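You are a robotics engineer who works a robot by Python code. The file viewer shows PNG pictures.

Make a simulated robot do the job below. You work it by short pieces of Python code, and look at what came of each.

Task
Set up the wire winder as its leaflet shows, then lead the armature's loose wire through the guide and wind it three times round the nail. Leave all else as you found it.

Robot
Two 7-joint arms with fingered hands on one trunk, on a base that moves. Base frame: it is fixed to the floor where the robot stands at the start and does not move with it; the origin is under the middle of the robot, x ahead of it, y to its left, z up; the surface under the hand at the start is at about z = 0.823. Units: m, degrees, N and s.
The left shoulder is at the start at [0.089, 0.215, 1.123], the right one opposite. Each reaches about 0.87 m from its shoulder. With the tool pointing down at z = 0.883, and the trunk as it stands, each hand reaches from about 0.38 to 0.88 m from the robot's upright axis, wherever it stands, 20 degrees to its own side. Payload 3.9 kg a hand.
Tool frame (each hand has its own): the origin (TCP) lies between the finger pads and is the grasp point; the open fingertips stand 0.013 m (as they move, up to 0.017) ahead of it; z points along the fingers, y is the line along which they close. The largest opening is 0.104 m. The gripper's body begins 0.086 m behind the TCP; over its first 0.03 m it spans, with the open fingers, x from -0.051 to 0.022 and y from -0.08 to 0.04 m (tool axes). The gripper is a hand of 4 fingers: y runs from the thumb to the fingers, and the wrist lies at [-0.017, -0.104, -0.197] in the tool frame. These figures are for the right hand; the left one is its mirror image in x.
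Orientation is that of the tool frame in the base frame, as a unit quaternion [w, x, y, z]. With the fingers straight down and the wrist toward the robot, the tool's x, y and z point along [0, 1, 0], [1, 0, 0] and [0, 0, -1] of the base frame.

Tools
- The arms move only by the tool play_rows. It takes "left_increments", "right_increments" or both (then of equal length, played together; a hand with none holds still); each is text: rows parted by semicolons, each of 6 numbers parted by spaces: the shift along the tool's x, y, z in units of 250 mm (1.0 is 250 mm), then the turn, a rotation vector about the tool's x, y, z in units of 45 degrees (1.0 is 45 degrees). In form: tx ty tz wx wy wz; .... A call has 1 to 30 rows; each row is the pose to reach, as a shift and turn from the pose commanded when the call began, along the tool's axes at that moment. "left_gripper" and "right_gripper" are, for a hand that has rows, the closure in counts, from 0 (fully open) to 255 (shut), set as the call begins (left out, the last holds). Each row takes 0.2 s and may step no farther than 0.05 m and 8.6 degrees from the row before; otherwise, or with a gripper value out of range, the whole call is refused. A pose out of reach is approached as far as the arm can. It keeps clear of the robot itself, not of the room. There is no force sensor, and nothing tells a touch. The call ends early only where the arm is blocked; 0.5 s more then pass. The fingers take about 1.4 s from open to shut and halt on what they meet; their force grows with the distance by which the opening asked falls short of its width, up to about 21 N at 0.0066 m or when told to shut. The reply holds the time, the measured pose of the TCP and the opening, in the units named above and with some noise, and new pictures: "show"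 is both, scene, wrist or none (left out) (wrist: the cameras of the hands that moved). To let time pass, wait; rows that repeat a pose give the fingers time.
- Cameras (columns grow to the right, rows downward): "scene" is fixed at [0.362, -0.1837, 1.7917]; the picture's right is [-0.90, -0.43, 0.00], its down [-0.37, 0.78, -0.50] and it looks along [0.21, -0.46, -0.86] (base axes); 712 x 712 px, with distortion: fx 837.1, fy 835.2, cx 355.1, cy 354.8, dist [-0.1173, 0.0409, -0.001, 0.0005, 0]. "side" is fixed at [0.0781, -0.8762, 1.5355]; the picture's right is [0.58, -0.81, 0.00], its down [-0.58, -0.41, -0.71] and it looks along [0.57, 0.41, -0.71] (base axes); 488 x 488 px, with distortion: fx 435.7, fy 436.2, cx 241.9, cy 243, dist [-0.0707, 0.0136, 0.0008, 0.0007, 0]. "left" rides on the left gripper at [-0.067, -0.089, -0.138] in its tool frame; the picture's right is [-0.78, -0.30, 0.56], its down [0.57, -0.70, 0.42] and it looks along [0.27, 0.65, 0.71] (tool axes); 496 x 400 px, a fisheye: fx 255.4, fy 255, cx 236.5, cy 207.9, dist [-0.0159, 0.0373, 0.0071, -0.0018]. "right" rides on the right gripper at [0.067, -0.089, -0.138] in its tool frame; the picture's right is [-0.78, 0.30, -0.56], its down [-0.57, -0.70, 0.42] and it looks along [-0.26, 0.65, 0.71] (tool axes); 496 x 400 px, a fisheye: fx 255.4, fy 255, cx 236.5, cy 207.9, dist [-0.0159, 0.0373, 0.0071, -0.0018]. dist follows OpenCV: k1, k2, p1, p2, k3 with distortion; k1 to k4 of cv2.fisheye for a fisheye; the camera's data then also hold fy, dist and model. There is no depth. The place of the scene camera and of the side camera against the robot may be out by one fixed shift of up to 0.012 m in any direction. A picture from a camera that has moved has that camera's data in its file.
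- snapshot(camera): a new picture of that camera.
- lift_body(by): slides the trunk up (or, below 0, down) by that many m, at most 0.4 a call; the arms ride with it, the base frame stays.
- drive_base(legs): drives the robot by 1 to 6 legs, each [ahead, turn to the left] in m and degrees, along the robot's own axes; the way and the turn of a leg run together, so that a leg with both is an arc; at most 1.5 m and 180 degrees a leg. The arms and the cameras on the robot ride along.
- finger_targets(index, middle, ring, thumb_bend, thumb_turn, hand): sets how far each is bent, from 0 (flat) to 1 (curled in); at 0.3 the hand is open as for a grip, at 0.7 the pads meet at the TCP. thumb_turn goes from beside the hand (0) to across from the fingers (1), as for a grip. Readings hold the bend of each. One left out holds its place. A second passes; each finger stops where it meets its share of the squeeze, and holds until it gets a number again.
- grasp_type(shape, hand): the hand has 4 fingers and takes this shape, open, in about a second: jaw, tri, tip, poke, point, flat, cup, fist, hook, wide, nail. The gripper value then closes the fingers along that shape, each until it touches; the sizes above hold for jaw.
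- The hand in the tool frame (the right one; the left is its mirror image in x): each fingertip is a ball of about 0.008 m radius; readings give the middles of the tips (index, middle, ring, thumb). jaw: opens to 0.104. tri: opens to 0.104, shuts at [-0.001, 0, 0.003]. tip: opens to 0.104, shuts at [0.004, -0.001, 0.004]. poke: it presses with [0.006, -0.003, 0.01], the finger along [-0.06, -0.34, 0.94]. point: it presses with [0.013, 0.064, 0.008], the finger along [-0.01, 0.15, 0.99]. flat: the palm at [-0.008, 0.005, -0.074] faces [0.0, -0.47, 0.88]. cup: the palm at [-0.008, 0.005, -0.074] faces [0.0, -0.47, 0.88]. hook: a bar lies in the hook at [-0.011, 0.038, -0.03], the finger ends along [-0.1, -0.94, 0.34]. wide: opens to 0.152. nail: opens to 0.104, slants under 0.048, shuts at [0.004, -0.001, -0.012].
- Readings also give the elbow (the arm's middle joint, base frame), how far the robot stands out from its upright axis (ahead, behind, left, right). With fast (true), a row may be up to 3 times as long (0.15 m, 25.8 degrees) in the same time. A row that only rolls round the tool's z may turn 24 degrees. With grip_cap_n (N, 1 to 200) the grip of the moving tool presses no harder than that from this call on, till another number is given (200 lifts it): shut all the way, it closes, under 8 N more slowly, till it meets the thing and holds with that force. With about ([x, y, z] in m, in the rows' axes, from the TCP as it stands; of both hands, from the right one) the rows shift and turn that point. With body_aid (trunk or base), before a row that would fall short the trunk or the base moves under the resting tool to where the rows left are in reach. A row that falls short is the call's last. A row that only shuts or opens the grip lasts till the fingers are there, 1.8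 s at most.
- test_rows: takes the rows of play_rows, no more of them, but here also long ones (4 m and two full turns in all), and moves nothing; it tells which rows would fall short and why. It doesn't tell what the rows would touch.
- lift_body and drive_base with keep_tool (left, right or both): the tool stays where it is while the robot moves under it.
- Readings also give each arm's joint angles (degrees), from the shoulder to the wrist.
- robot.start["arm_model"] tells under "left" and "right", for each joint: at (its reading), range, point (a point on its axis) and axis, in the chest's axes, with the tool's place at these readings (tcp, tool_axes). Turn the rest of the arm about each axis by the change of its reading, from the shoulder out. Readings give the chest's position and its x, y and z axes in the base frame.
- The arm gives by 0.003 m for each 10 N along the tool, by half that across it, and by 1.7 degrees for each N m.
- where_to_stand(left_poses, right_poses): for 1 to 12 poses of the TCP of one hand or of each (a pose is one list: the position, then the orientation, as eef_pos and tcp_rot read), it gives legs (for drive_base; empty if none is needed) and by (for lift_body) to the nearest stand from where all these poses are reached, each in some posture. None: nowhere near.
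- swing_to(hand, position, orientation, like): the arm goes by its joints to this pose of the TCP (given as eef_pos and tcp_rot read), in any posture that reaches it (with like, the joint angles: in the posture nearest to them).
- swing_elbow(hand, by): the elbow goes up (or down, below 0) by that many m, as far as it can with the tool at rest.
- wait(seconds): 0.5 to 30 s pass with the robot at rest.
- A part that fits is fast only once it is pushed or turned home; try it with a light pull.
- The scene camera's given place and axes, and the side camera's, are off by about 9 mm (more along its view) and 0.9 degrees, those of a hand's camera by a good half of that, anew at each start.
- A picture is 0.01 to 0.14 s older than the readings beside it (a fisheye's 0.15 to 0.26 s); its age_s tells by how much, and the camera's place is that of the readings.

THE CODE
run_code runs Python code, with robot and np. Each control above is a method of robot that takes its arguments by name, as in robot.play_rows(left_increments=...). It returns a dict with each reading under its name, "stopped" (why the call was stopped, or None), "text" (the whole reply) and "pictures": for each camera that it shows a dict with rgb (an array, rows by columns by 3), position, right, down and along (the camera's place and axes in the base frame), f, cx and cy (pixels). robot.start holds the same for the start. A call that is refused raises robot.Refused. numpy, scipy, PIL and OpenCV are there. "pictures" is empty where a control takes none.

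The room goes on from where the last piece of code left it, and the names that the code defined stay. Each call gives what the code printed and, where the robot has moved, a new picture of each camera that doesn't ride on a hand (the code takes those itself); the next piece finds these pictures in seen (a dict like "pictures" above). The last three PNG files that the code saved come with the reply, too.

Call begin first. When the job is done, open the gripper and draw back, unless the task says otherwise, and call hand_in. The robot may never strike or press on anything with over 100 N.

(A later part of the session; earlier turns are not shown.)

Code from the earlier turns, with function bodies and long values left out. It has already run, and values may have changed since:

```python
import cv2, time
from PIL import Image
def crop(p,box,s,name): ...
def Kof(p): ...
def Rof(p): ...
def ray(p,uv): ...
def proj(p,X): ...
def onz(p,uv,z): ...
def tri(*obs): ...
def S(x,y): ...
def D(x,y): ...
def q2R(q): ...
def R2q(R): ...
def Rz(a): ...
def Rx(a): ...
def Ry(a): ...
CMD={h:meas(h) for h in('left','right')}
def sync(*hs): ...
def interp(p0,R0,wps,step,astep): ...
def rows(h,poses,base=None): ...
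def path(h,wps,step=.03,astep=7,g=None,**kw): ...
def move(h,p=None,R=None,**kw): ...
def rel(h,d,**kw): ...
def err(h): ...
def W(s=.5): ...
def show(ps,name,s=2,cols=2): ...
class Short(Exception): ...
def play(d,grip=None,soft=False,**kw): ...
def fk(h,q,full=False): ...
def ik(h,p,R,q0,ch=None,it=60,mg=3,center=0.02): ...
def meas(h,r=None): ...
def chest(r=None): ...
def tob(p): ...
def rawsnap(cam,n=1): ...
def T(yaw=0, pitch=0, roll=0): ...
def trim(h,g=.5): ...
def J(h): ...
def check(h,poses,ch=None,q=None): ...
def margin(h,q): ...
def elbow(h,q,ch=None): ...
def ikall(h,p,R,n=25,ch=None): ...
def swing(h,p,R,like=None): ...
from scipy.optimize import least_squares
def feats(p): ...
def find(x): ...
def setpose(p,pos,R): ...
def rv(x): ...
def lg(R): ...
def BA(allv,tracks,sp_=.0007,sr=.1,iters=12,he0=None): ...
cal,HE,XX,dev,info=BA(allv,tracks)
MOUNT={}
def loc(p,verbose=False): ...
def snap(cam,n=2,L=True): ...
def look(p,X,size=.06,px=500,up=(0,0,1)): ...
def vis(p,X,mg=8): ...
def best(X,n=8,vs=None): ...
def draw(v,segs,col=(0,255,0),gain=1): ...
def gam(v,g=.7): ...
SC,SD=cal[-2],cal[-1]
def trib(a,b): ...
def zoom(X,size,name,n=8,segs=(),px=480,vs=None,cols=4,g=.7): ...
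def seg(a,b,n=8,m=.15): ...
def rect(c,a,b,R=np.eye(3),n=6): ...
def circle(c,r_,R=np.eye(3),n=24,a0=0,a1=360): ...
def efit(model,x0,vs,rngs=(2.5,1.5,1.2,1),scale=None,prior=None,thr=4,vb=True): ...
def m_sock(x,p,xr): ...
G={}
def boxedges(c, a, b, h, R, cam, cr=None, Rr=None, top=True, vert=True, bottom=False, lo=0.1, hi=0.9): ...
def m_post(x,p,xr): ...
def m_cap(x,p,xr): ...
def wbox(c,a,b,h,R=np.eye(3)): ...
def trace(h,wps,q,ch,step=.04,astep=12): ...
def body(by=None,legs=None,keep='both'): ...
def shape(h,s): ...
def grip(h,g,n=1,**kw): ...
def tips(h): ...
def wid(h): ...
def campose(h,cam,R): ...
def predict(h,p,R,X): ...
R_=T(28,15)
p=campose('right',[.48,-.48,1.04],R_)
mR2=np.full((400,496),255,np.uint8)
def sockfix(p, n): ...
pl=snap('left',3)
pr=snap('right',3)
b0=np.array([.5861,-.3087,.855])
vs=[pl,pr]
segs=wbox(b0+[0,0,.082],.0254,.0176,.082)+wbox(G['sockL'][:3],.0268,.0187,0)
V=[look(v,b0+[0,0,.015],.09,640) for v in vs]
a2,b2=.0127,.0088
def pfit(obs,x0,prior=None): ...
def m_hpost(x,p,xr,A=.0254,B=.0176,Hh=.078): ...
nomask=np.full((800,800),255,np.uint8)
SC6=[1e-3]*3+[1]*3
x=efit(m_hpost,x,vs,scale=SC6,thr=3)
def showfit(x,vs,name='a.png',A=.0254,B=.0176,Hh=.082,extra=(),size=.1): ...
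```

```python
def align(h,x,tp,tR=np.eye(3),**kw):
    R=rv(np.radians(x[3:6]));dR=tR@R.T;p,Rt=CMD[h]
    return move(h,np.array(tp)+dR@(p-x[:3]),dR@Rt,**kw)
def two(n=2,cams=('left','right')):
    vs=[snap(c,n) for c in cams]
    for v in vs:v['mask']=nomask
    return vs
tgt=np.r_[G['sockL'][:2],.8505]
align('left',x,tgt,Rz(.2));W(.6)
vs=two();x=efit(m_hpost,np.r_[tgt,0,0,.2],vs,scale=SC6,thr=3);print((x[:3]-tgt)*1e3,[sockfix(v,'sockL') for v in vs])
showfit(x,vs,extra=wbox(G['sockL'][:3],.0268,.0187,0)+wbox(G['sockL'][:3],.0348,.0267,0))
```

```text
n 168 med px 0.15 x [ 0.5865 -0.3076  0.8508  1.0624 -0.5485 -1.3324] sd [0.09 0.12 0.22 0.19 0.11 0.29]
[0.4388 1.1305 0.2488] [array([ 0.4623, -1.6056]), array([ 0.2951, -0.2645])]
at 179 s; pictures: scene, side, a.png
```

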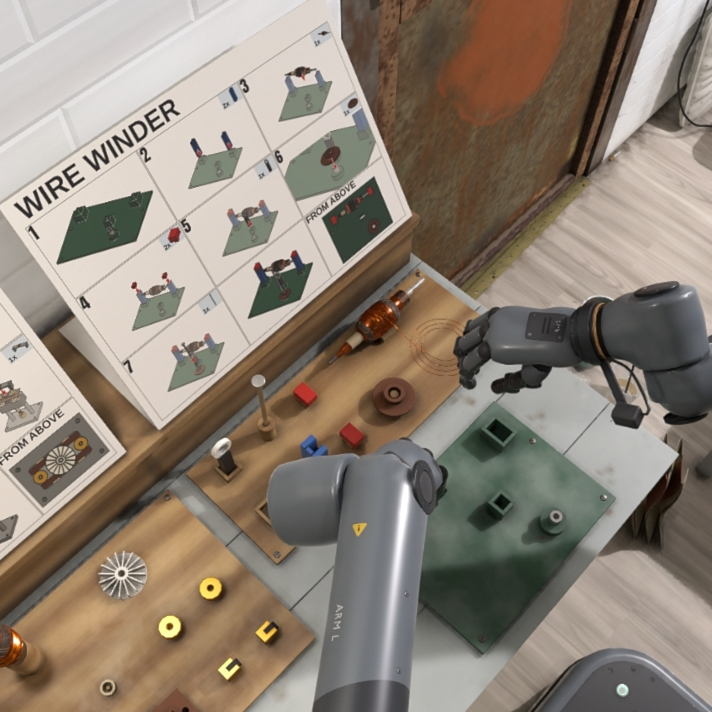

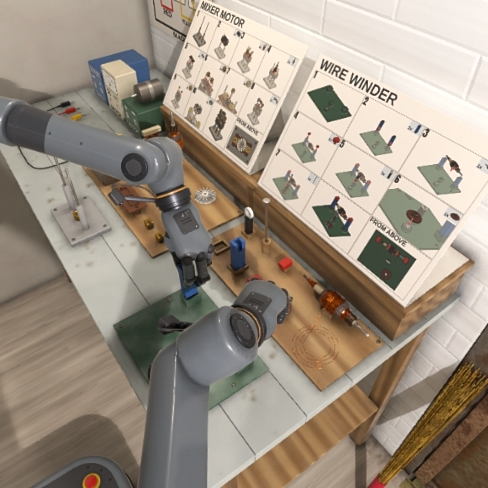

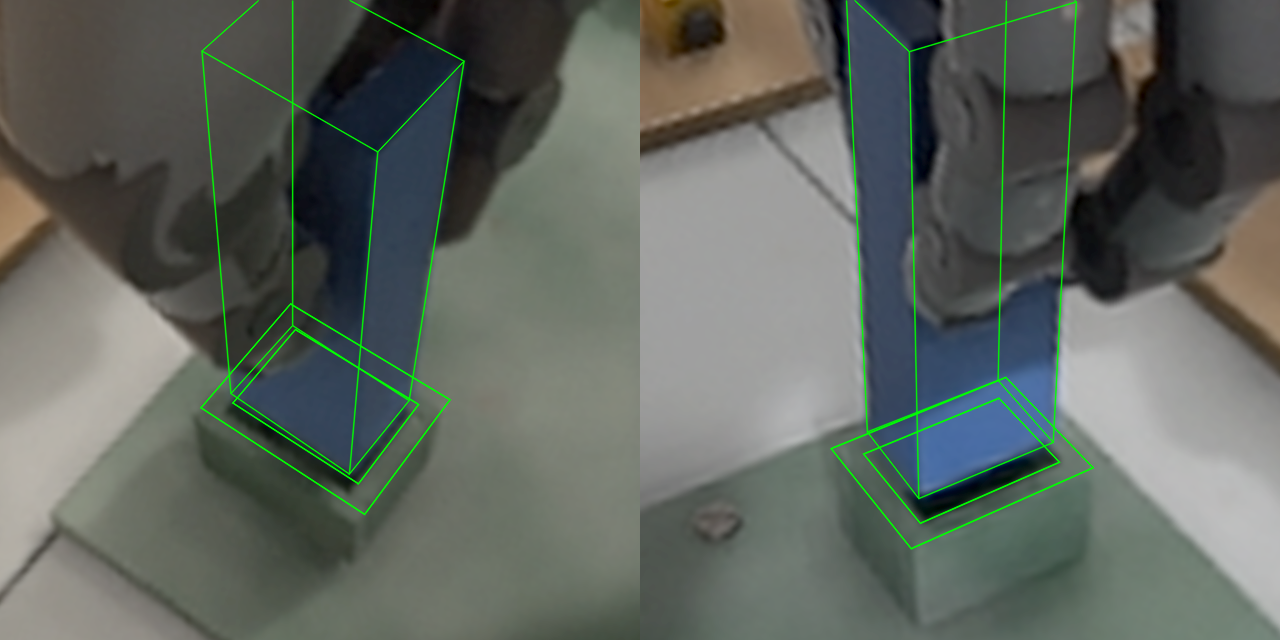

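```python
print(onz(SC,[(358.5,540.5),(494.5,401),(615.5,498),(482.5,653)],.829),onz(SC,[(186.5,474),(417.5,267.5),(507.5,337),(277,563)],.829))
def m_plate(x,p,xr):
    L=rect(x[:3],x[3],x[4],Rz(x[5]),n=30);d=p['position']-xr[:3]
    fv=[d[1]>x[4]/2,-d[0]>x[3]/2,-d[1]>x[4]/2,d[0]>x[3]/2]
    return [s for s,f_ in zip(L,fv) if not f_]
c=onz(SC,[(358.5,540.5),(494.5,401),(615.5,498),(482.5,653)],.829)
G['plate']=efit(m_sock,np.r_[c.mean(0),c[:2,0].mean()-c[2:,0].mean(),c[[0,3],1].mean()-c[1:3,1].mean(),0],cal,scale=[1e-3]*5+[1])
c=onz(SC,[(186.5,474),(417.5,267.5),(507.5,337),(277,563)],.829)
G['board']=efit(m_sock,np.r_[c.mean(0),c[:2,0].mean()-c[2:,0].mean(),c[[0,3],1].mean()-c[1:3,1].mean(),0],cal,scale=[1e-3]*5+[1])
def m_outer(x,p,xr):
    L=rect(x[:3],x[3],x[4],Rz(x[5]));d=p['position']-xr[:3]
    fv=[d[1]>xr[4]/2+.03,-d[0]>xr[3]/2+.03,-d[1]>xr[4]/2+.03,d[0]>xr[3]/2+.03]
    return [s for s,f_ in zip(L,fv) if f_]
for n in('sockL','sockR','sockG'):
    g=G[n];G[n+'o']=efit(m_sock,g+[0,0,0,.008,.008,0],best(g[:3],20),scale=[1e-3]*5+[1],thr=3)
def m_ring(x,p,xr): return [circle(x[:3],x[3]),circle(x[:3],x[4],n=12)]
G['spin']=efit(m_ring,[.4694,-.4405,.8526,.0072,.003],best(np.array([.47,-.44,.85]),20))
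G['discTop']=efit(m_ring,[.7105,-.4304,.852,.013,.0075],best(np.array([.7105,-.4304,.852]),20))
G['discRim']=efit(lambda x,p,xr:[circle(x[:3],x[3],n=36)],[.7105,-.4304,.843,.026],best(np.array([.7105,-.4304,.852]),20))
G['nailhead']=efit(lambda x,p,xr:[circle(x[:3],x[3],n=24)],[.7855,-.2899,.9755,.007],best(np.array([.7855,-.2899,.976]),20))
G['spinbase']=efit(lambda x,p,xr:[circle(x[:3],x[3],n=36)],[.4694,-.4405,.838,.016],best(np.array([.47,-.44,.85]),20),thr=3)
zoom([.47,-.44,.845],.06,'a.png',segs=m_ring(G['spin'],0,0)+[circle(G['spinbase'][:3],G['spinbase'][3])]);
```

```text
[[ 0.6179 -0.2702  0.829 ]
 [ 0.6192 -0.5179  0.829 ]
 [ 0.432  -0.5173  0.829 ]
 [ 0.4326 -0.2711  0.829 ]] [[ 0.8234 -0.1861  0.829 ]
 [ 0.826  -0.6048  0.829 ]
 [ 0.6663 -0.6028  0.829 ]
 [ 0.6662 -0.1867  0.829 ]]
n 362 med px 0.14 x [ 0.5262 -0.3953  0.8252  0.1907  0.2503  0.0275] sd [0.07 0.07 0.2  0.15 0.19 0.05]
n 392 med px 0.13 x [ 0.7462 -0.3952  0.8288  0.1596  0.4194  0.0612] sd [0.17 0.11 0.19 0.19 0.3  0.04]
n 366 med px 0.13 x [ 0.586  -0.3087  0.8467  0.0343  0.0266  0.2189] sd [0.08 0.06 0.14 0.12 0.11 0.3 ]
n 416 med px 0.13 x [ 0.586  -0.4826  0.8468  0.0343  0.0268  0.0518] sd [0.08 0.05 0.15 0.12 0.1  0.28]
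n 435 med px 0.13 x [ 0.5262 -0.4138  0.8466  0.0225  0.0229  0.2334] sd [0.06 0.05 0.15 0.09 0.1  0.35]
n 563 med px 0.23 x [ 0.4691 -0.4409  0.8528  0.0072  0.0033] sd [0.04 0.05 0.15 0.04 0.06]
n 531 med px 0.23 x [ 0.7109 -0.4305  0.8501  0.0112  0.0046] sd [0.15 0.07 0.18 0.09 0.06]
n 701 med px 0.13 x [ 0.7117 -0.4304  0.8423  0.0268] sd [0.11 0.05 0.14 0.04]
n 307 med px 0.23 x [ 0.7855 -0.2898  0.9771  0.0075] sd [0.16 0.09 0.13 0.07]
n 448 med px 0.31 x [ 0.4697 -0.4411  0.8377  0.0159] sd [0.07 0.06 0.18 0.04]
at 179 s; pictures: a.png
```

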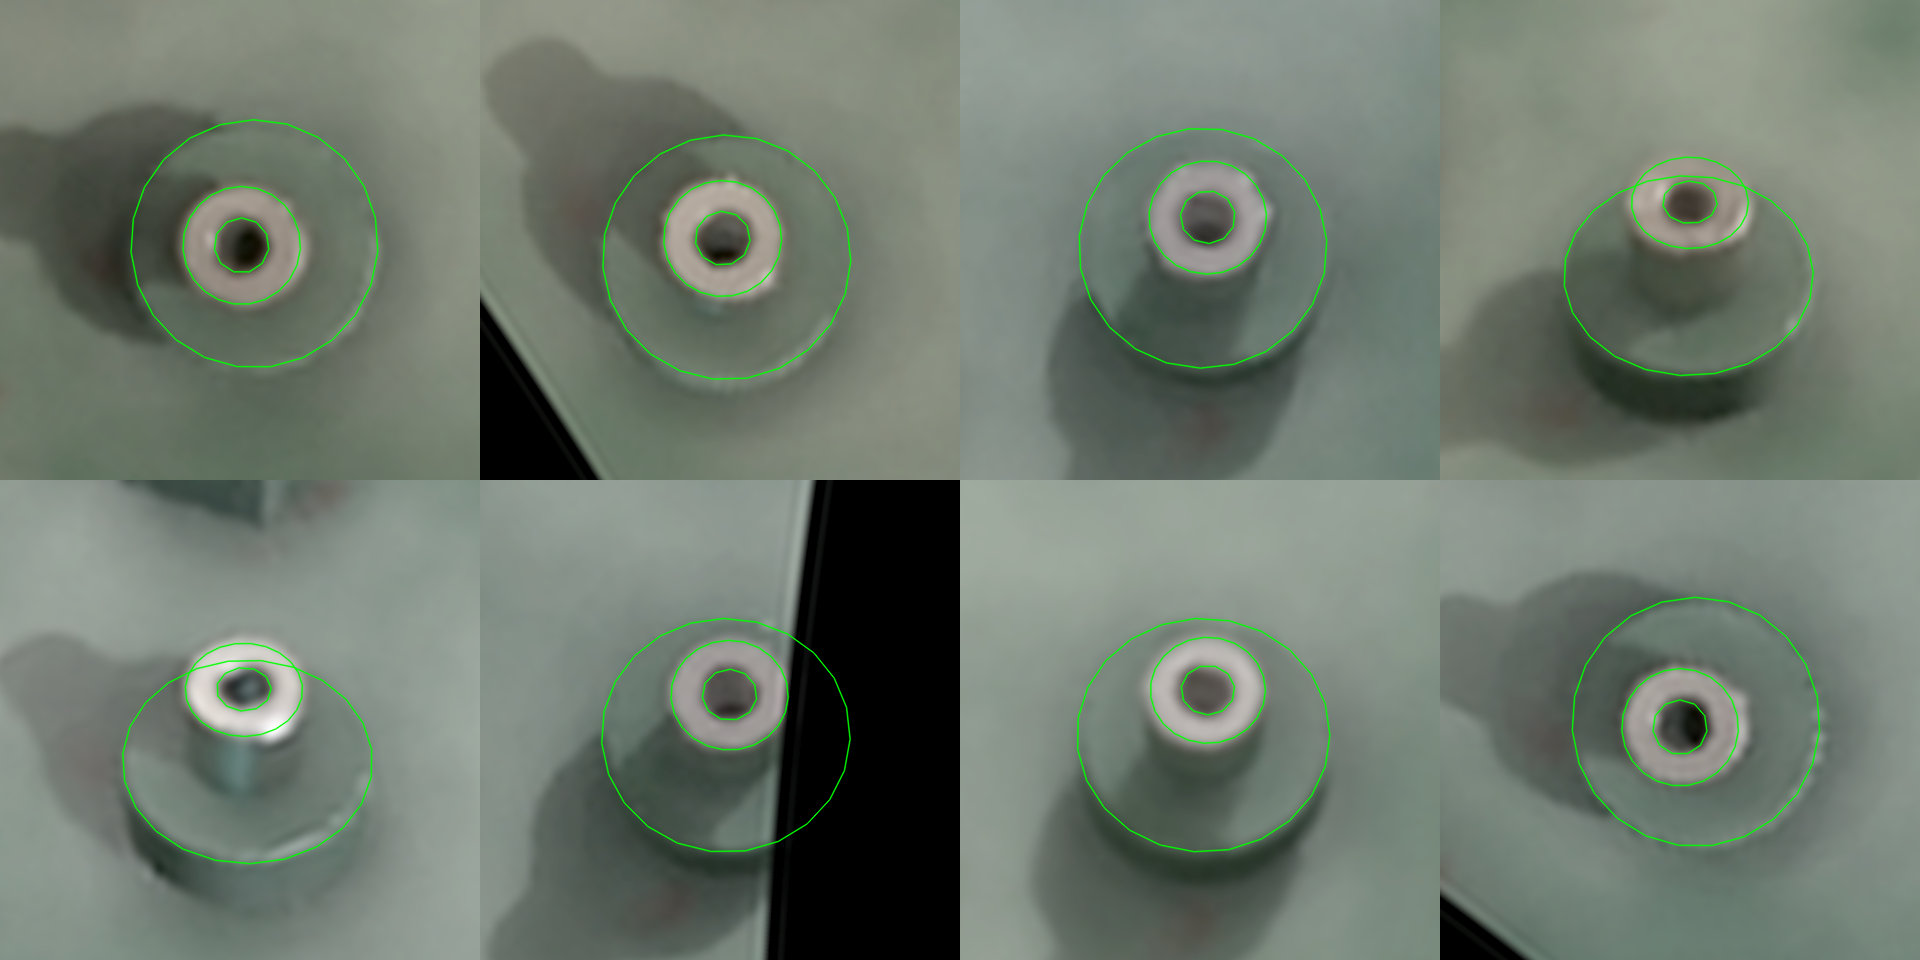

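```python
G['plate']=efit(m_plate,G['plate']+[0,0,.0015,0,0,0],cal,scale=[1e-3]*5+[1],prior=[1,1,.0002,1,1,1])
G['board']=efit(m_plate,G['board'],cal,scale=[1e-3]*5+[1],prior=[1,1,.0002,1,1,1])
HIDE=set()
def static(p):
    L=m_plate(G['plate'],p,G['plate'])+m_plate(G['board'],p,G['board'])
    for n in('sockL','sockR','sockG'):
        g=G[n];o=G[n+'o']
        if n not in HIDE:L+=rect(g[:3],g[3],g[4],n=8)
        L+=rect(o[:3],o[3],o[4],n=8)
        L+=boxedges(o[:3],o[3],o[4],.02,np.eye(3),p['position'],top=False,lo=.2,hi=.8)
    if 'spin' not in HIDE:L+=m_ring(G['spin'],0,0)
    return L
def eloc(p,vb=False):
    L=static(p);c=p['position'];L=[s for s in L if ((s-c)@p['along']).min()>.01]
    x=efit(lambda x,q,xr:[(s-c)@rv(np.radians(x[3:])).T+c+x[:3] for s in L],np.zeros(6),[p],rngs=(2,1.5,1),scale=SC6,prior=[.0007]*3+[.1]*3,thr=5,vb=vb)
    R=rv(np.radians(x[3:]));q=setpose(p,c-R.T@x[:3],R.T@Rof(p))
    Rt=Rof(q)@MOUNT[p['cam']][1].T;q['tool']=(q['position']-Rt@MOUNT[p['cam']][0],Rt);return q
vs2=[]
for v in vs:
    v=dict(v);v.pop('mask');v=eloc(v,True);v['mask']=nomask;vs2.append(v)
x=efit(m_hpost,x,vs2,scale=SC6,thr=3);print((x[:3]-tgt)*1e3)
showfit(x,vs2,extra=wbox(G['sockL'][:3],.0268,.0187,0)+wbox(G['sockL'][:3],.0343,.0267,.02))
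show([draw(v,static(v)) for v in vs2],'b.png',2)
```

```text
n 1664 med px 0.13 x [ 0.5262 -0.3954  0.8256  0.1903  0.2499  0.0496] sd [0.03 0.03 0.09 0.08 0.09 0.02]
Traceback (most recent call last):
  File "code35", line 3, in <module>
    G['board']=efit(m_plate,G['board'],cal,scale=[1e-3]*5+[1],prior=[1,1,.0002,1,1,1])
               ~~~~^^^^^^^^^^^^^^^^^^^^^^^^^^^^^^^^^^^^^^^^^^^^^^^^^^^^^^^^^^^^^^^^^^^
  File "code21", line 33, in efit
    s=least_squares(f,x,loss='cauchy',f_scale=.35,x_scale=scale,diff_step=None);x=s.x
  File "code21", line 30, in f
    o=[((np.atleast_2d(proj(p,np.vstack(model(y,p,xr))))-ob[0])*ob[1]).sum(1)[ob[2]] for p,ob in zip(vs,obs) if ob is not None]
         ~~~~~~~~~~~~~~~~~~~~~~~~~~~~~~~~~~~~~~~~~~~~~~~^~~~~~
ValueError: operands could not be broadcast together with shapes (120,2) (90,2)
at 179 s; pictures: none, as the robot has not moved
```

```python
def m_plate(x,p,xr):
    L=rect(x[:3],x[3],x[4],Rz(x[5]),n=30);d=p['position']-xr[:3]
    fv=[d[1]>xr[4]/2,-d[0]>xr[3]/2,-d[1]>xr[4]/2,d[0]>xr[3]/2]
    return [s for s,f_ in zip(L,fv) if not f_]
G['board']=efit(m_plate,G['board'],cal,scale=[1e-3]*5+[1],prior=[1,1,.0002,1,1,1])
HIDE=set()
def static(p):
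    L=m_plate(G['plate'],p,G['plate'])+m_plate(G['board'],p,G['board'])
    for n in('sockL','sockR','sockG'):
        g=G[n];o=G[n+'o']
        if n not in HIDE:L+=rect(g[:3],g[3],g[4],n=8)
        L+=rect(o[:3],o[3],o[4],n=8)
        L+=boxedges(o[:3],o[3],o[4],.02,np.eye(3),p['position'],top=False,lo=.2,hi=.8)
    if 'spin' not in HIDE:L+=m_ring(G['spin'],0,0)
    return L
def eloc(p,vb=False):
    L=static(p);c=p['position'];L=[s for s in L if ((s-c)@p['along']).min()>.01]
    x=efit(lambda x,q,xr:[(s-c)@rv(np.radians(x[3:])).T+c+x[:3] for s in L],np.zeros(6),[p],rngs=(2,1.5,1),scale=SC6,prior=[.0007]*3+[.1]*3,thr=5,vb=vb)
    R=rv(np.radians(x[3:]));q=setpose(p,c-R.T@x[:3],R.T@Rof(p))
    Rt=Rof(q)@MOUNT[p['cam']][1].T;q['tool']=(q['position']-Rt@MOUNT[p['cam']][0],Rt);return q
vs2=[]
for v in vs:
    v=dict(v);v.pop('mask');v=eloc(v,True);v['mask']=nomask;vs2.append(v)
x=efit(m_hpost,x,vs2,scale=SC6,thr=3);print((x[:3]-tgt)*1e3)
showfit(x,vs2,extra=wbox(G['sockL'][:3],.0268,.0187,0)+wbox(G['sockL'][:3],.0343,.0267,.02))
show([draw(v,static(v)) for v in vs2],'b.png',2)
```

```text
n 1269 med px 0.13 x [ 0.745  -0.3951  0.829   0.1616  0.4193  0.0554] sd [ 88.25   0.11   0.13 176.49   0.17   0.04]
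n 270 med px 0.17 x [-0.      0.0034 -0.0017 -0.4269 -0.1432 -0.0081] sd [0.29 0.26 0.32 0.07 0.06 0.05]
n 325 med px 0.13 x [ 0.0009  0.0002 -0.     -0.0256  0.0894 -0.035 ] sd [0.24 0.17 0.21 0.04 0.07 0.03]
n 175 med px 0.15 x [ 0.5853 -0.3089  0.8528  0.285  -0.4986 -0.5284] sd [0.08 0.09 0.18 0.17 0.11 0.31]
[-0.7952 -0.235   2.2727]
at 179 s; pictures: a.png, b.png
```

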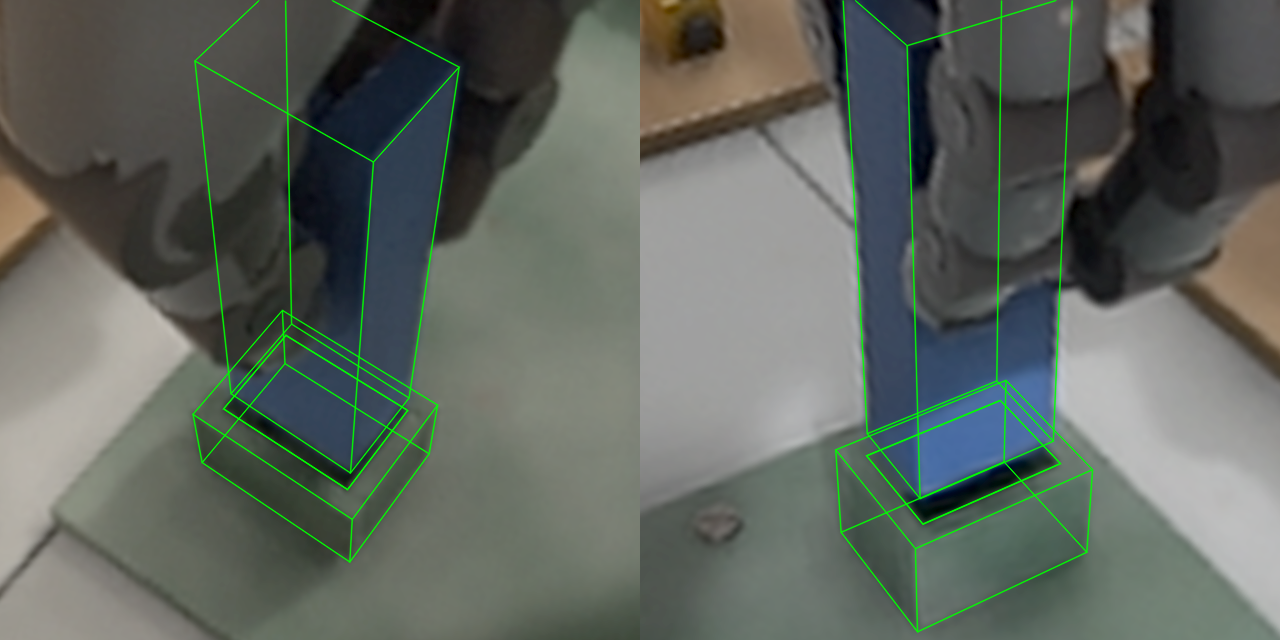

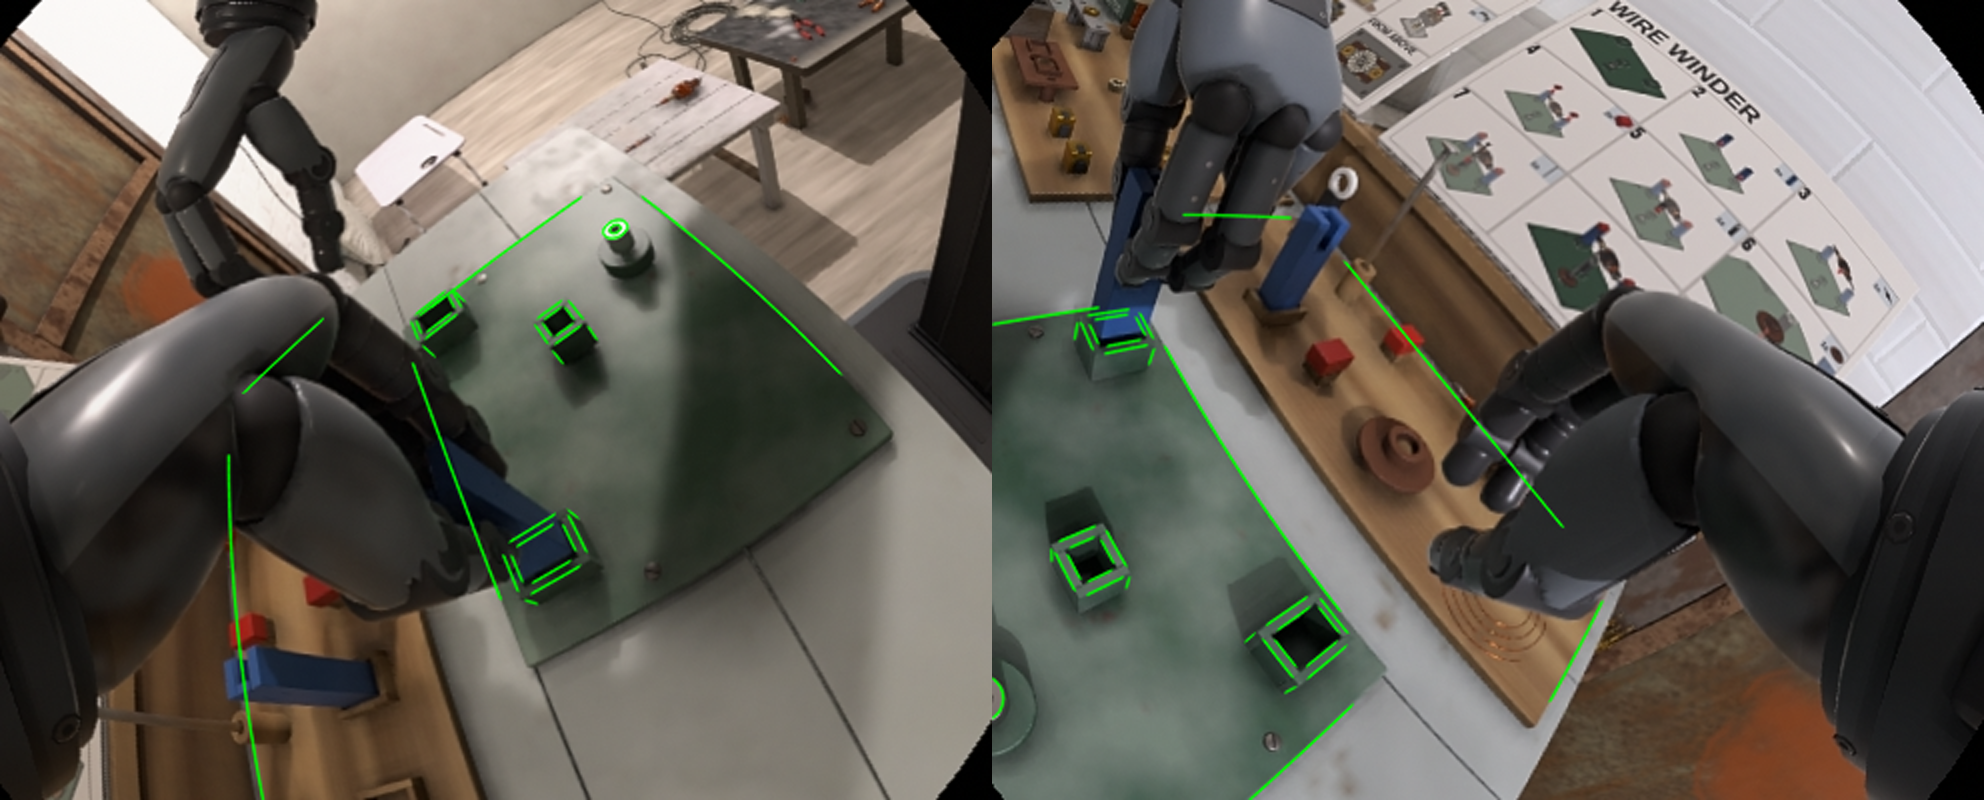

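```python
def tdev(p):
    h=p['cam'];Rt=Rof(p)@MOUNT[h][1].T;t=p['position']-Rt@MOUNT[h][0]
    return np.round((t-p['cmd'][0])*1e3,1),np.round(np.degrees(lg(Rt@p['cmd'][1].T)),2)
for h in('left','right'):
    p=snap(h,3,L=False);print(h,'raw',tdev(p),err(h))
    q=loc(p,True);print('sift',tdev(q));q=eloc(p,True);print('edge',tdev(q))
```

```text
left raw (array([0.8, 2.1, 0.6]), array([ 0.08, -0.27, -0.18])) (array([-0.3,  0. ,  0.4]), array([ 0.21, -0.21, -0.22]))
loc 34 63 [-0.2822 -0.4674  0.198 ] [0.0316 0.0474 0.1133]
sift (array([0.4, 1.6, 0.8]), array([ 0.11, -0.29, -0.3 ]))
n 268 med px 0.15 x [ 0.0008  0.0034 -0.0018 -0.4369 -0.1542  0.1066] sd [0.31 0.26 0.31 0.07 0.06 0.05]
edge (array([-0.5, -0.4,  1.5]), array([ 0.51, -0.11, -0.29]))
right raw (array([ 0.9, -0.3, -1.3]), array([-0.03,  0.09, -0.24])) (array([-1. , -1.3, -1.1]), array([-0.03,  0.26, -0.24]))
loc 226 317 [ 0.3888  0.3385 -0.0006] [-0.0111 -0.0907 -0.0302]
sift (array([ 1.1,  0.2, -1.5]), array([-0.04,  0.17, -0.18]))
n 323 med px 0.15 x [ 0.0006 -0.0002  0.     -0.0303  0.0151 -0.0705] sd [0.22 0.17 0.2  0.04 0.06 0.03]
edge (array([ 0.3,  0.1, -1.3]), array([-0.  ,  0.08, -0.17]))
at 179 s; pictures: none, as the robot has not moved
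```

```python
def two(n=2,cams=('left','right')):
    vs=[]
    for c in cams:
        v=snap(c,n,L=False)
        if c in MOUNT:v=eloc(v)
        v['mask']=nomask;vs.append(v)
    return vs
align('left',x,np.r_[G['sockL'][:2],.8495],Rz(.1));W(.6)
vs=two();x=efit(m_hpost,np.r_[G['sockL'][:2],.8495,0,0,.1],vs,scale=SC6,thr=3);print((x[:3]-G['sockL'][:3])*1e3,[tdev(v) for v in vs],err('left'))
showfit(x,vs,extra=wbox(G['sockL'][:3],.0268,.0187,0),size=.08)
show([gam(look(v,G['sockL'][:3],.05,640)) for v in vs],'b.png',1)
```

```text
n 173 med px 0.13 x [ 0.5856 -0.3091  0.8492 -0.5212  0.1439  0.6868] sd [0.09 0.09 0.16 0.18 0.12 0.34]
[-0.5092 -0.4097  2.1165] [(array([-0.9, -0.4,  1.1]), array([ 0.18,  0.  , -0.09])), (array([ 0.2,  0.2, -1.2]), array([ 0.  ,  0.02, -0.14]))] (array([-0.7,  1.7,  0.1]), array([-0.04, -0.22, -0.03]))
at 180 s; pictures: scene, side, a.png, b.png
```

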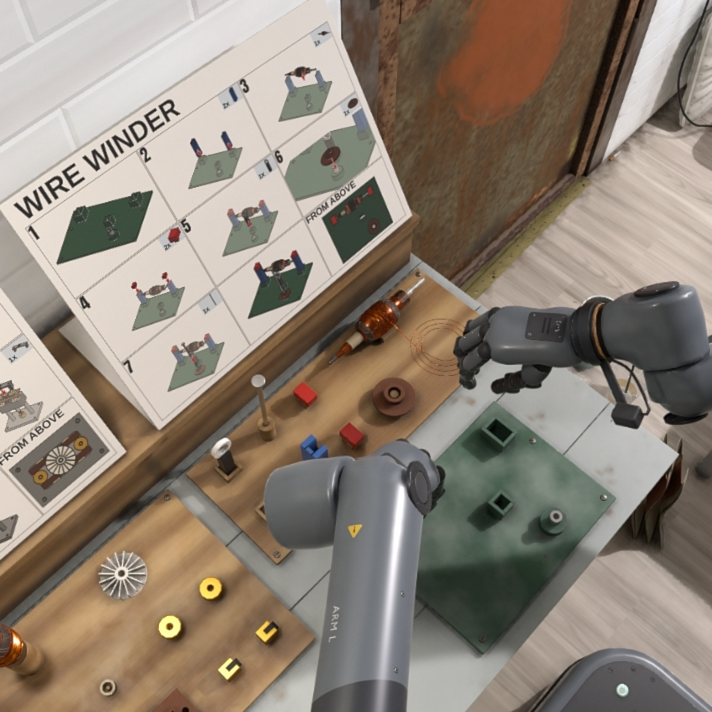

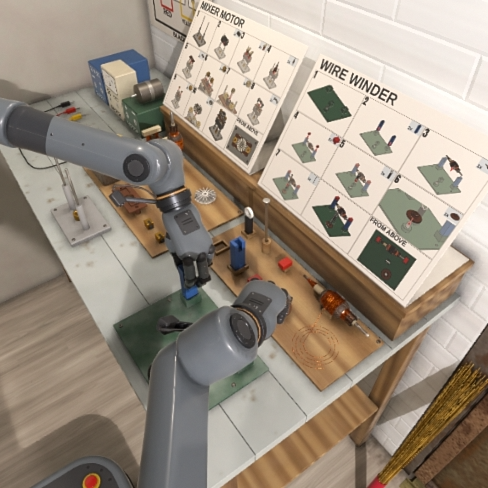

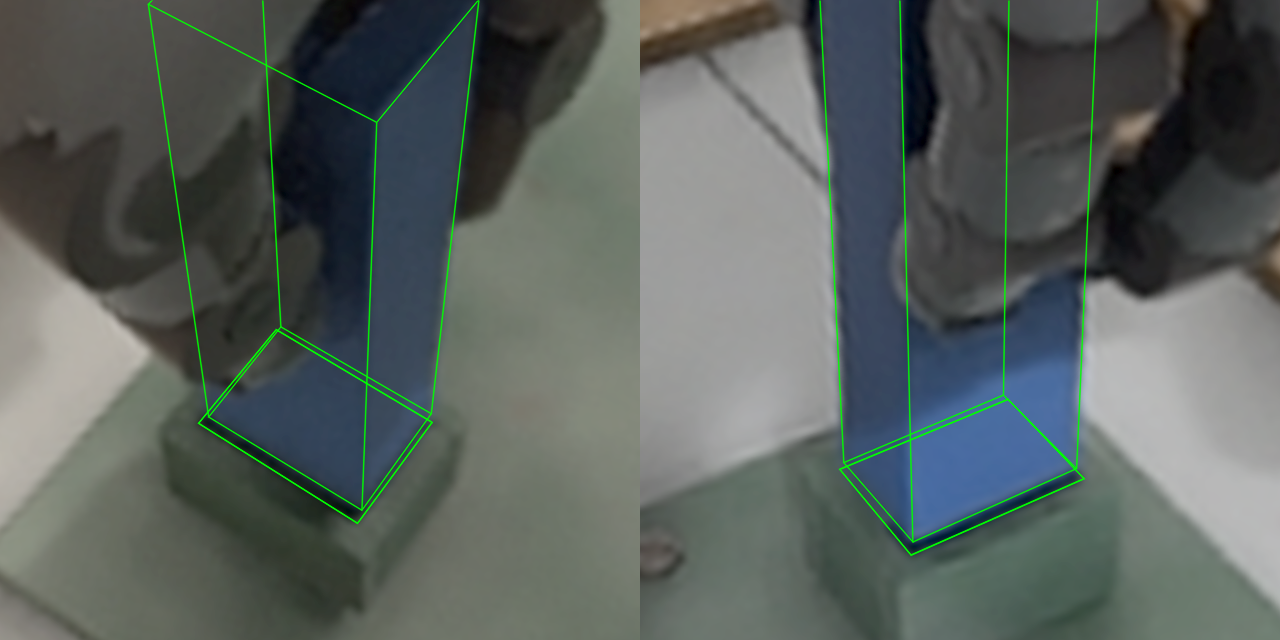

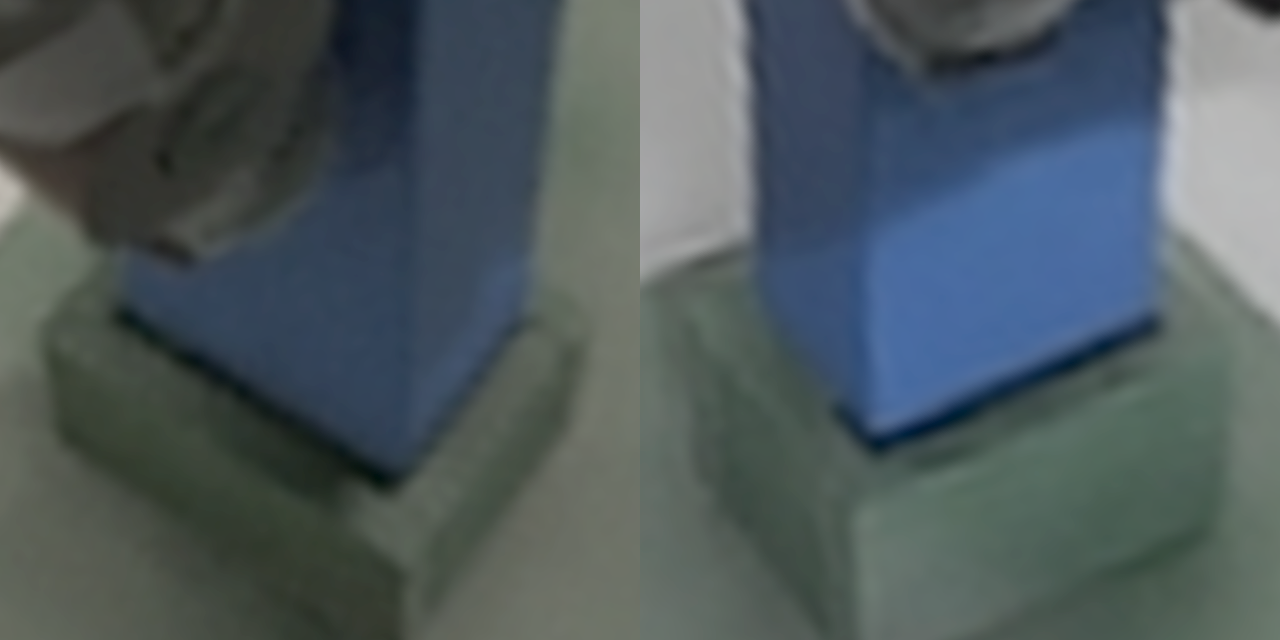

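```python
old=vs
rel('left',[.0005,.0004,0]);rel('left',[0,0,-.006],step=.0015);W(.5)
vs=two();print([tdev(v) for v in vs],err('left'),wid('left'))
def cmp(a,b,box,name,s=5):
    ims=[cv2.resize(gam(v)['rgb'][box[1]:box[3],box[0]:box[2]],None,fx=s,fy=s,interpolation=cv2.INTER_CUBIC) for v in(a,b)]
    d=np.clip(128+2*(ims[1].astype(int)-ims[0]),0,255).astype(np.uint8);Image.fromarray(np.hstack(ims+[d])).save(name)
cmp(old[0],vs[0],(190,200,310,320),'a.png');cmp(old[1],vs[1],(20,70,140,200),'b.png')
```

```text
[(array([-0.9,  0. ,  0.5]), array([ 0.18,  0.03, -0.12])), (array([ 0.2,  0.2, -1.2]), array([ 0.01,  0.04, -0.15]))] (array([-0.7, -0.5, -0.1]), array([-0.04, -0.22, -0.03])) 0.0131
at 182 s; pictures: scene, side, a.png, b.png
```

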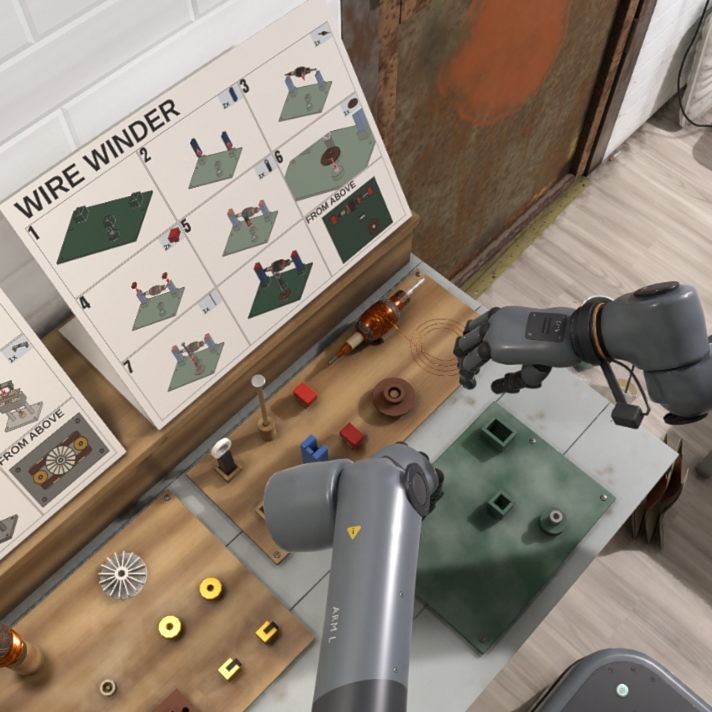

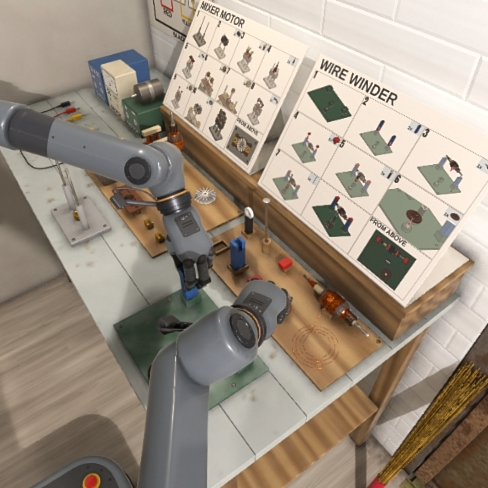

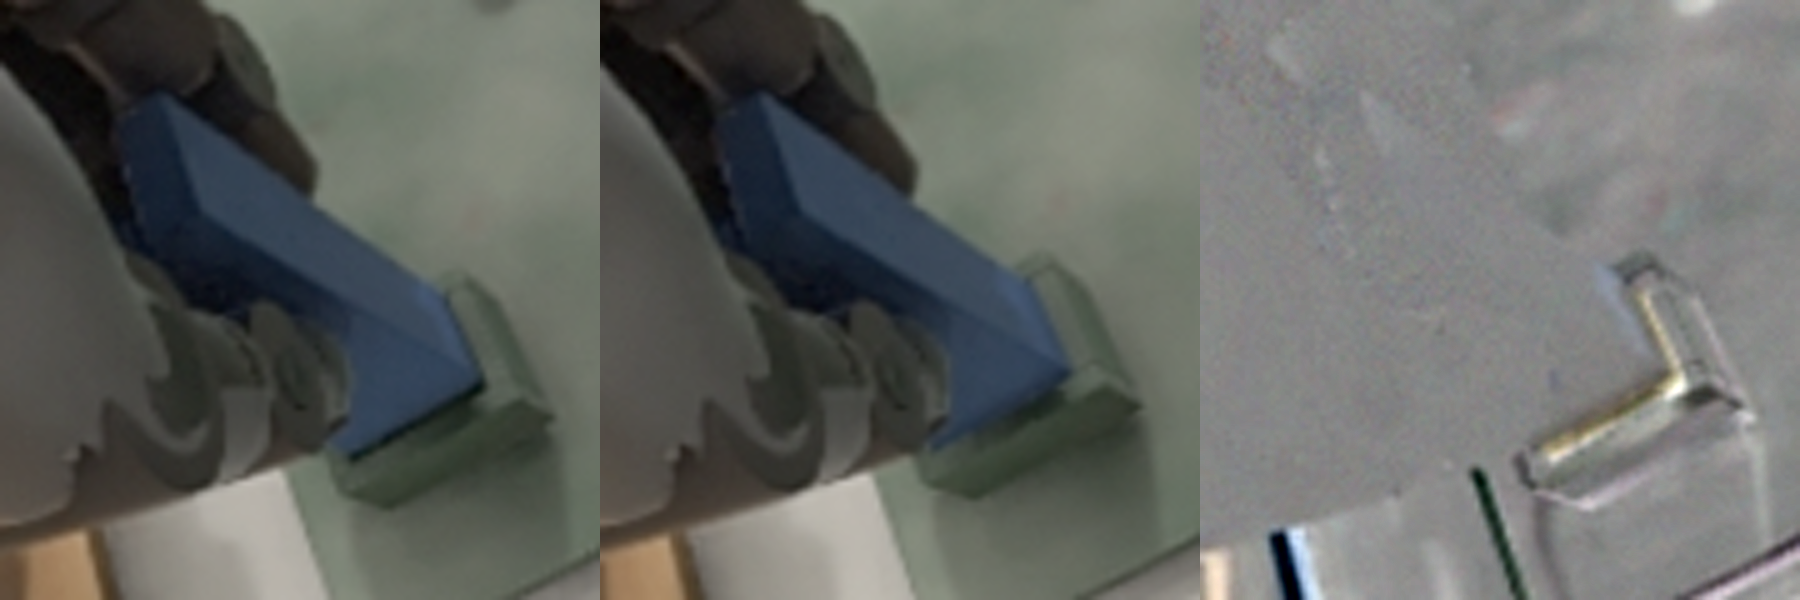

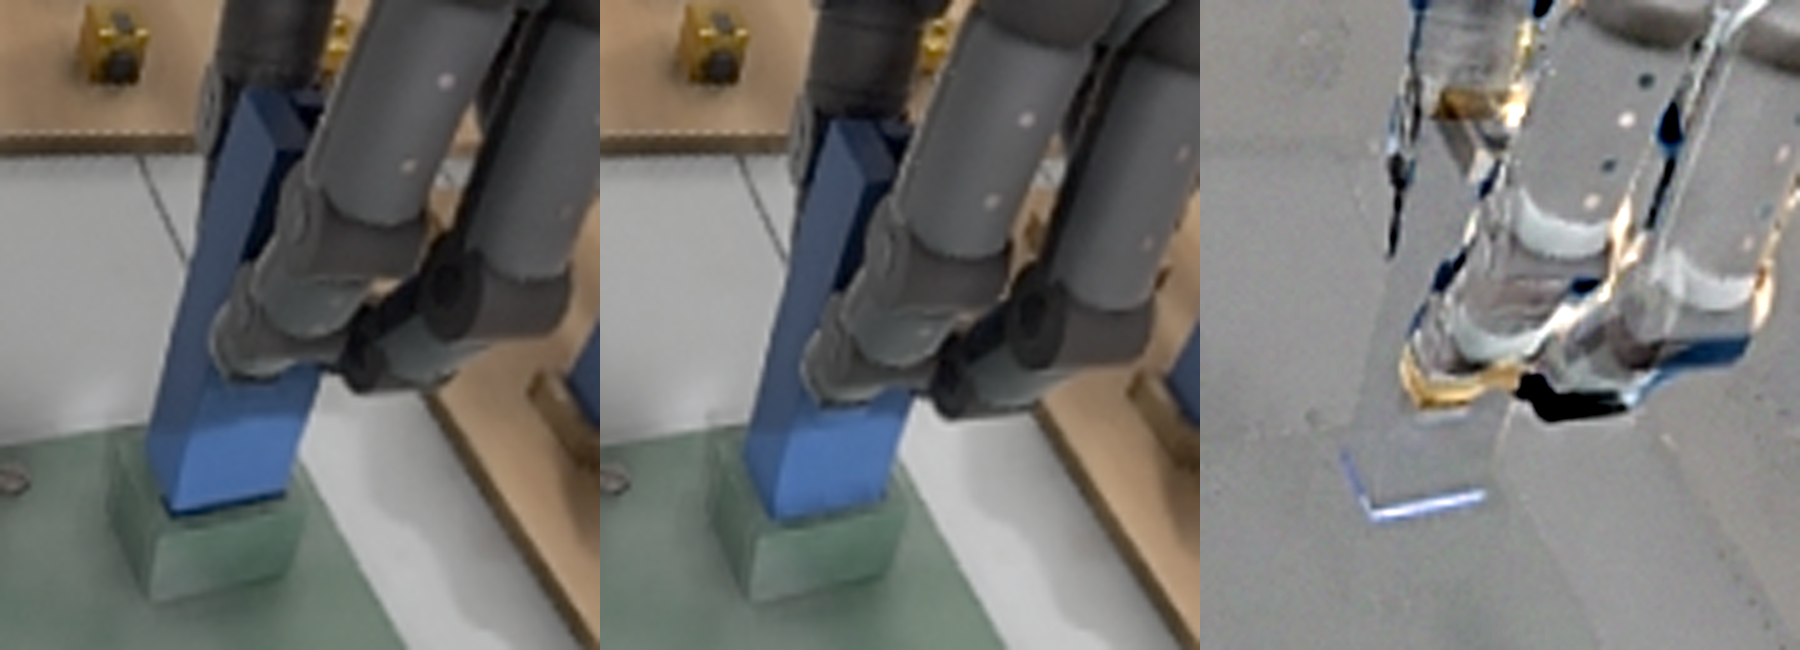

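```python
def m_top(x,p,xr):
    R=rv(np.radians(x[3:6]));return [s for s in rect(x[:3],.0254,.0176,R)]
def zdev(h):
    v=snap(h,1,L=False)
    e=eloc(v);return v,tdev(e)[0]
old=vs[0]
rel('left',[0,0,-.011],step=.002)
for i in range(5):
    rel('left',[0,0,-.002],step=.001);W(.5);v,d=zdev('left');print(round(CMD['left'][0][2],4),d,err('left')[0],wid('left'),tips('left')[[0,1,3],2]*1e3)
    if d[2]>2.6:break
cmp(old,v,(190,200,310,320),'a.png')
```

```text
0.8804 [-0.3 -0.1  1.6] [1.3 1.2 1.1] 0.0131 [4.8 2.6 3.1]
0.8784 [-0.6 -0.6  0.7] [ 0.2 -0.3  0.6] 0.0127 [4.8 4.2 3.4]
0.8764 [-0.6 -0.5  2.5] [ 0.2 -0.2  2.2] 0.0126 [4.8 4.2 3.4]
0.8744 [-0.9 -0.6  3.5] [0.2 0.8 2.6] 0.014 [4.8 2.7 2.4]
at 188 s; pictures: scene, side, a.png
```

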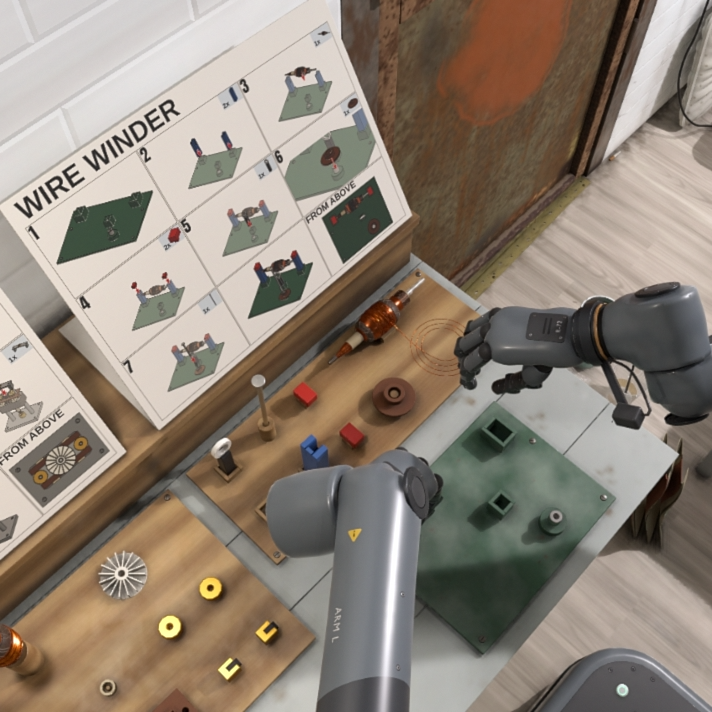

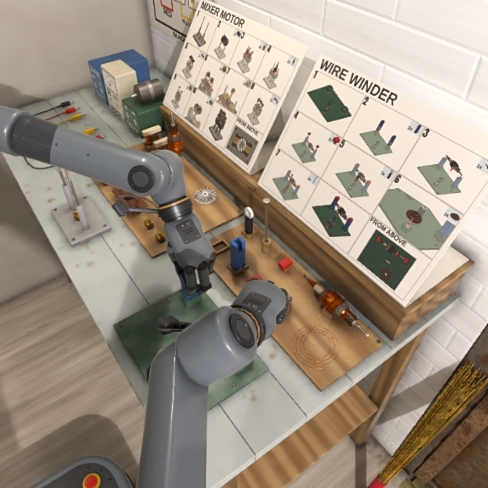

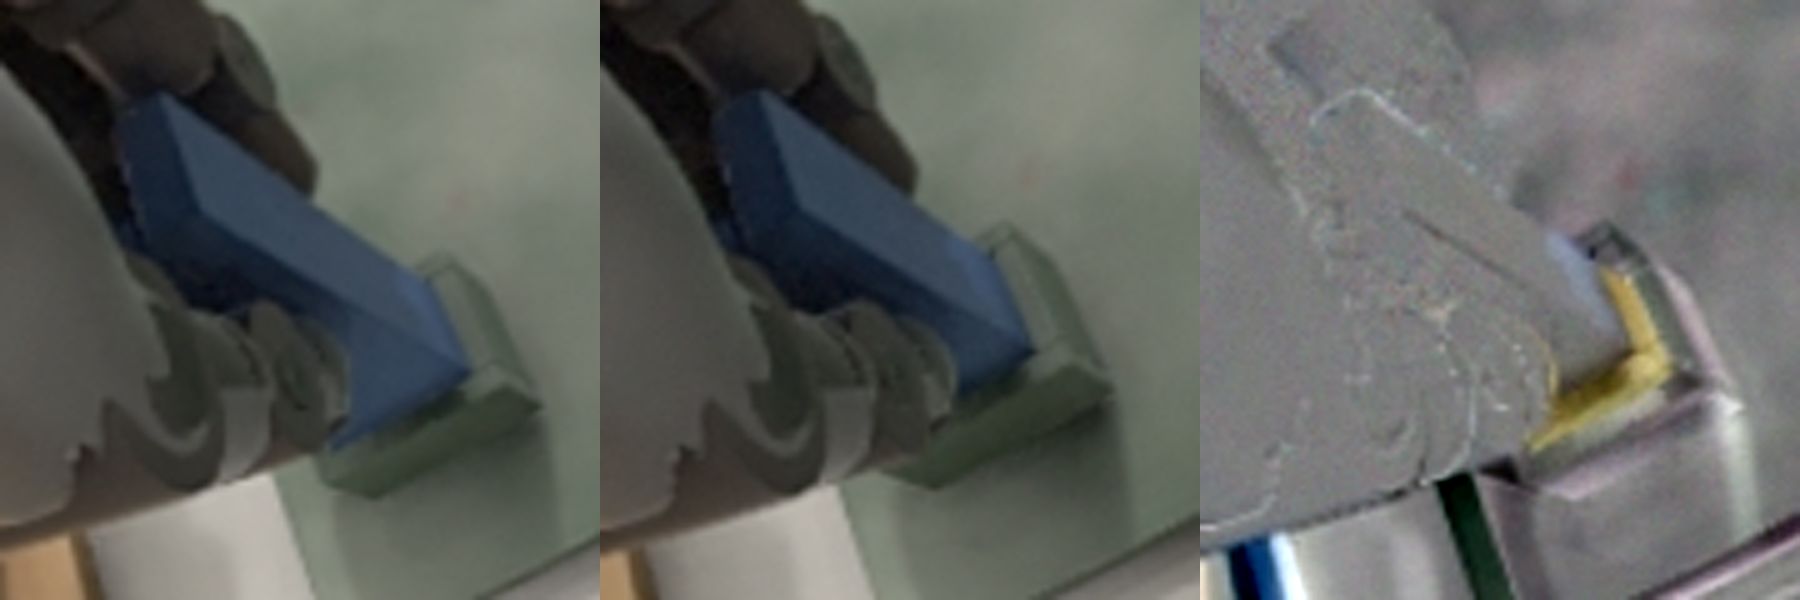

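```python
rel('left',[0,0,-.002],step=.001);W(.5);v,d=zdev('left');print(round(CMD['left'][0][2],4),d,CMD['left'][0][2]+d[2]/1e3)
for z in(.8775,.8795,.8815):
    move('left',np.r_[CMD['left'][0][:2],z],step=.002);W(.5);v,d=zdev('left');print(z,d,z+d[2]/1e3)
```

```text
0.8724 [-0.5 -0.4  4.7] 0.8771332135525035
0.8775 [-0.5 -0.2  0.8] 0.8783
0.8795 [-0.3 -0.2  0.6] 0.8801
0.8815 [-0.2 -0.1  1.2] 0.8826999999999999
at 193 s; pictures: scene, side
```

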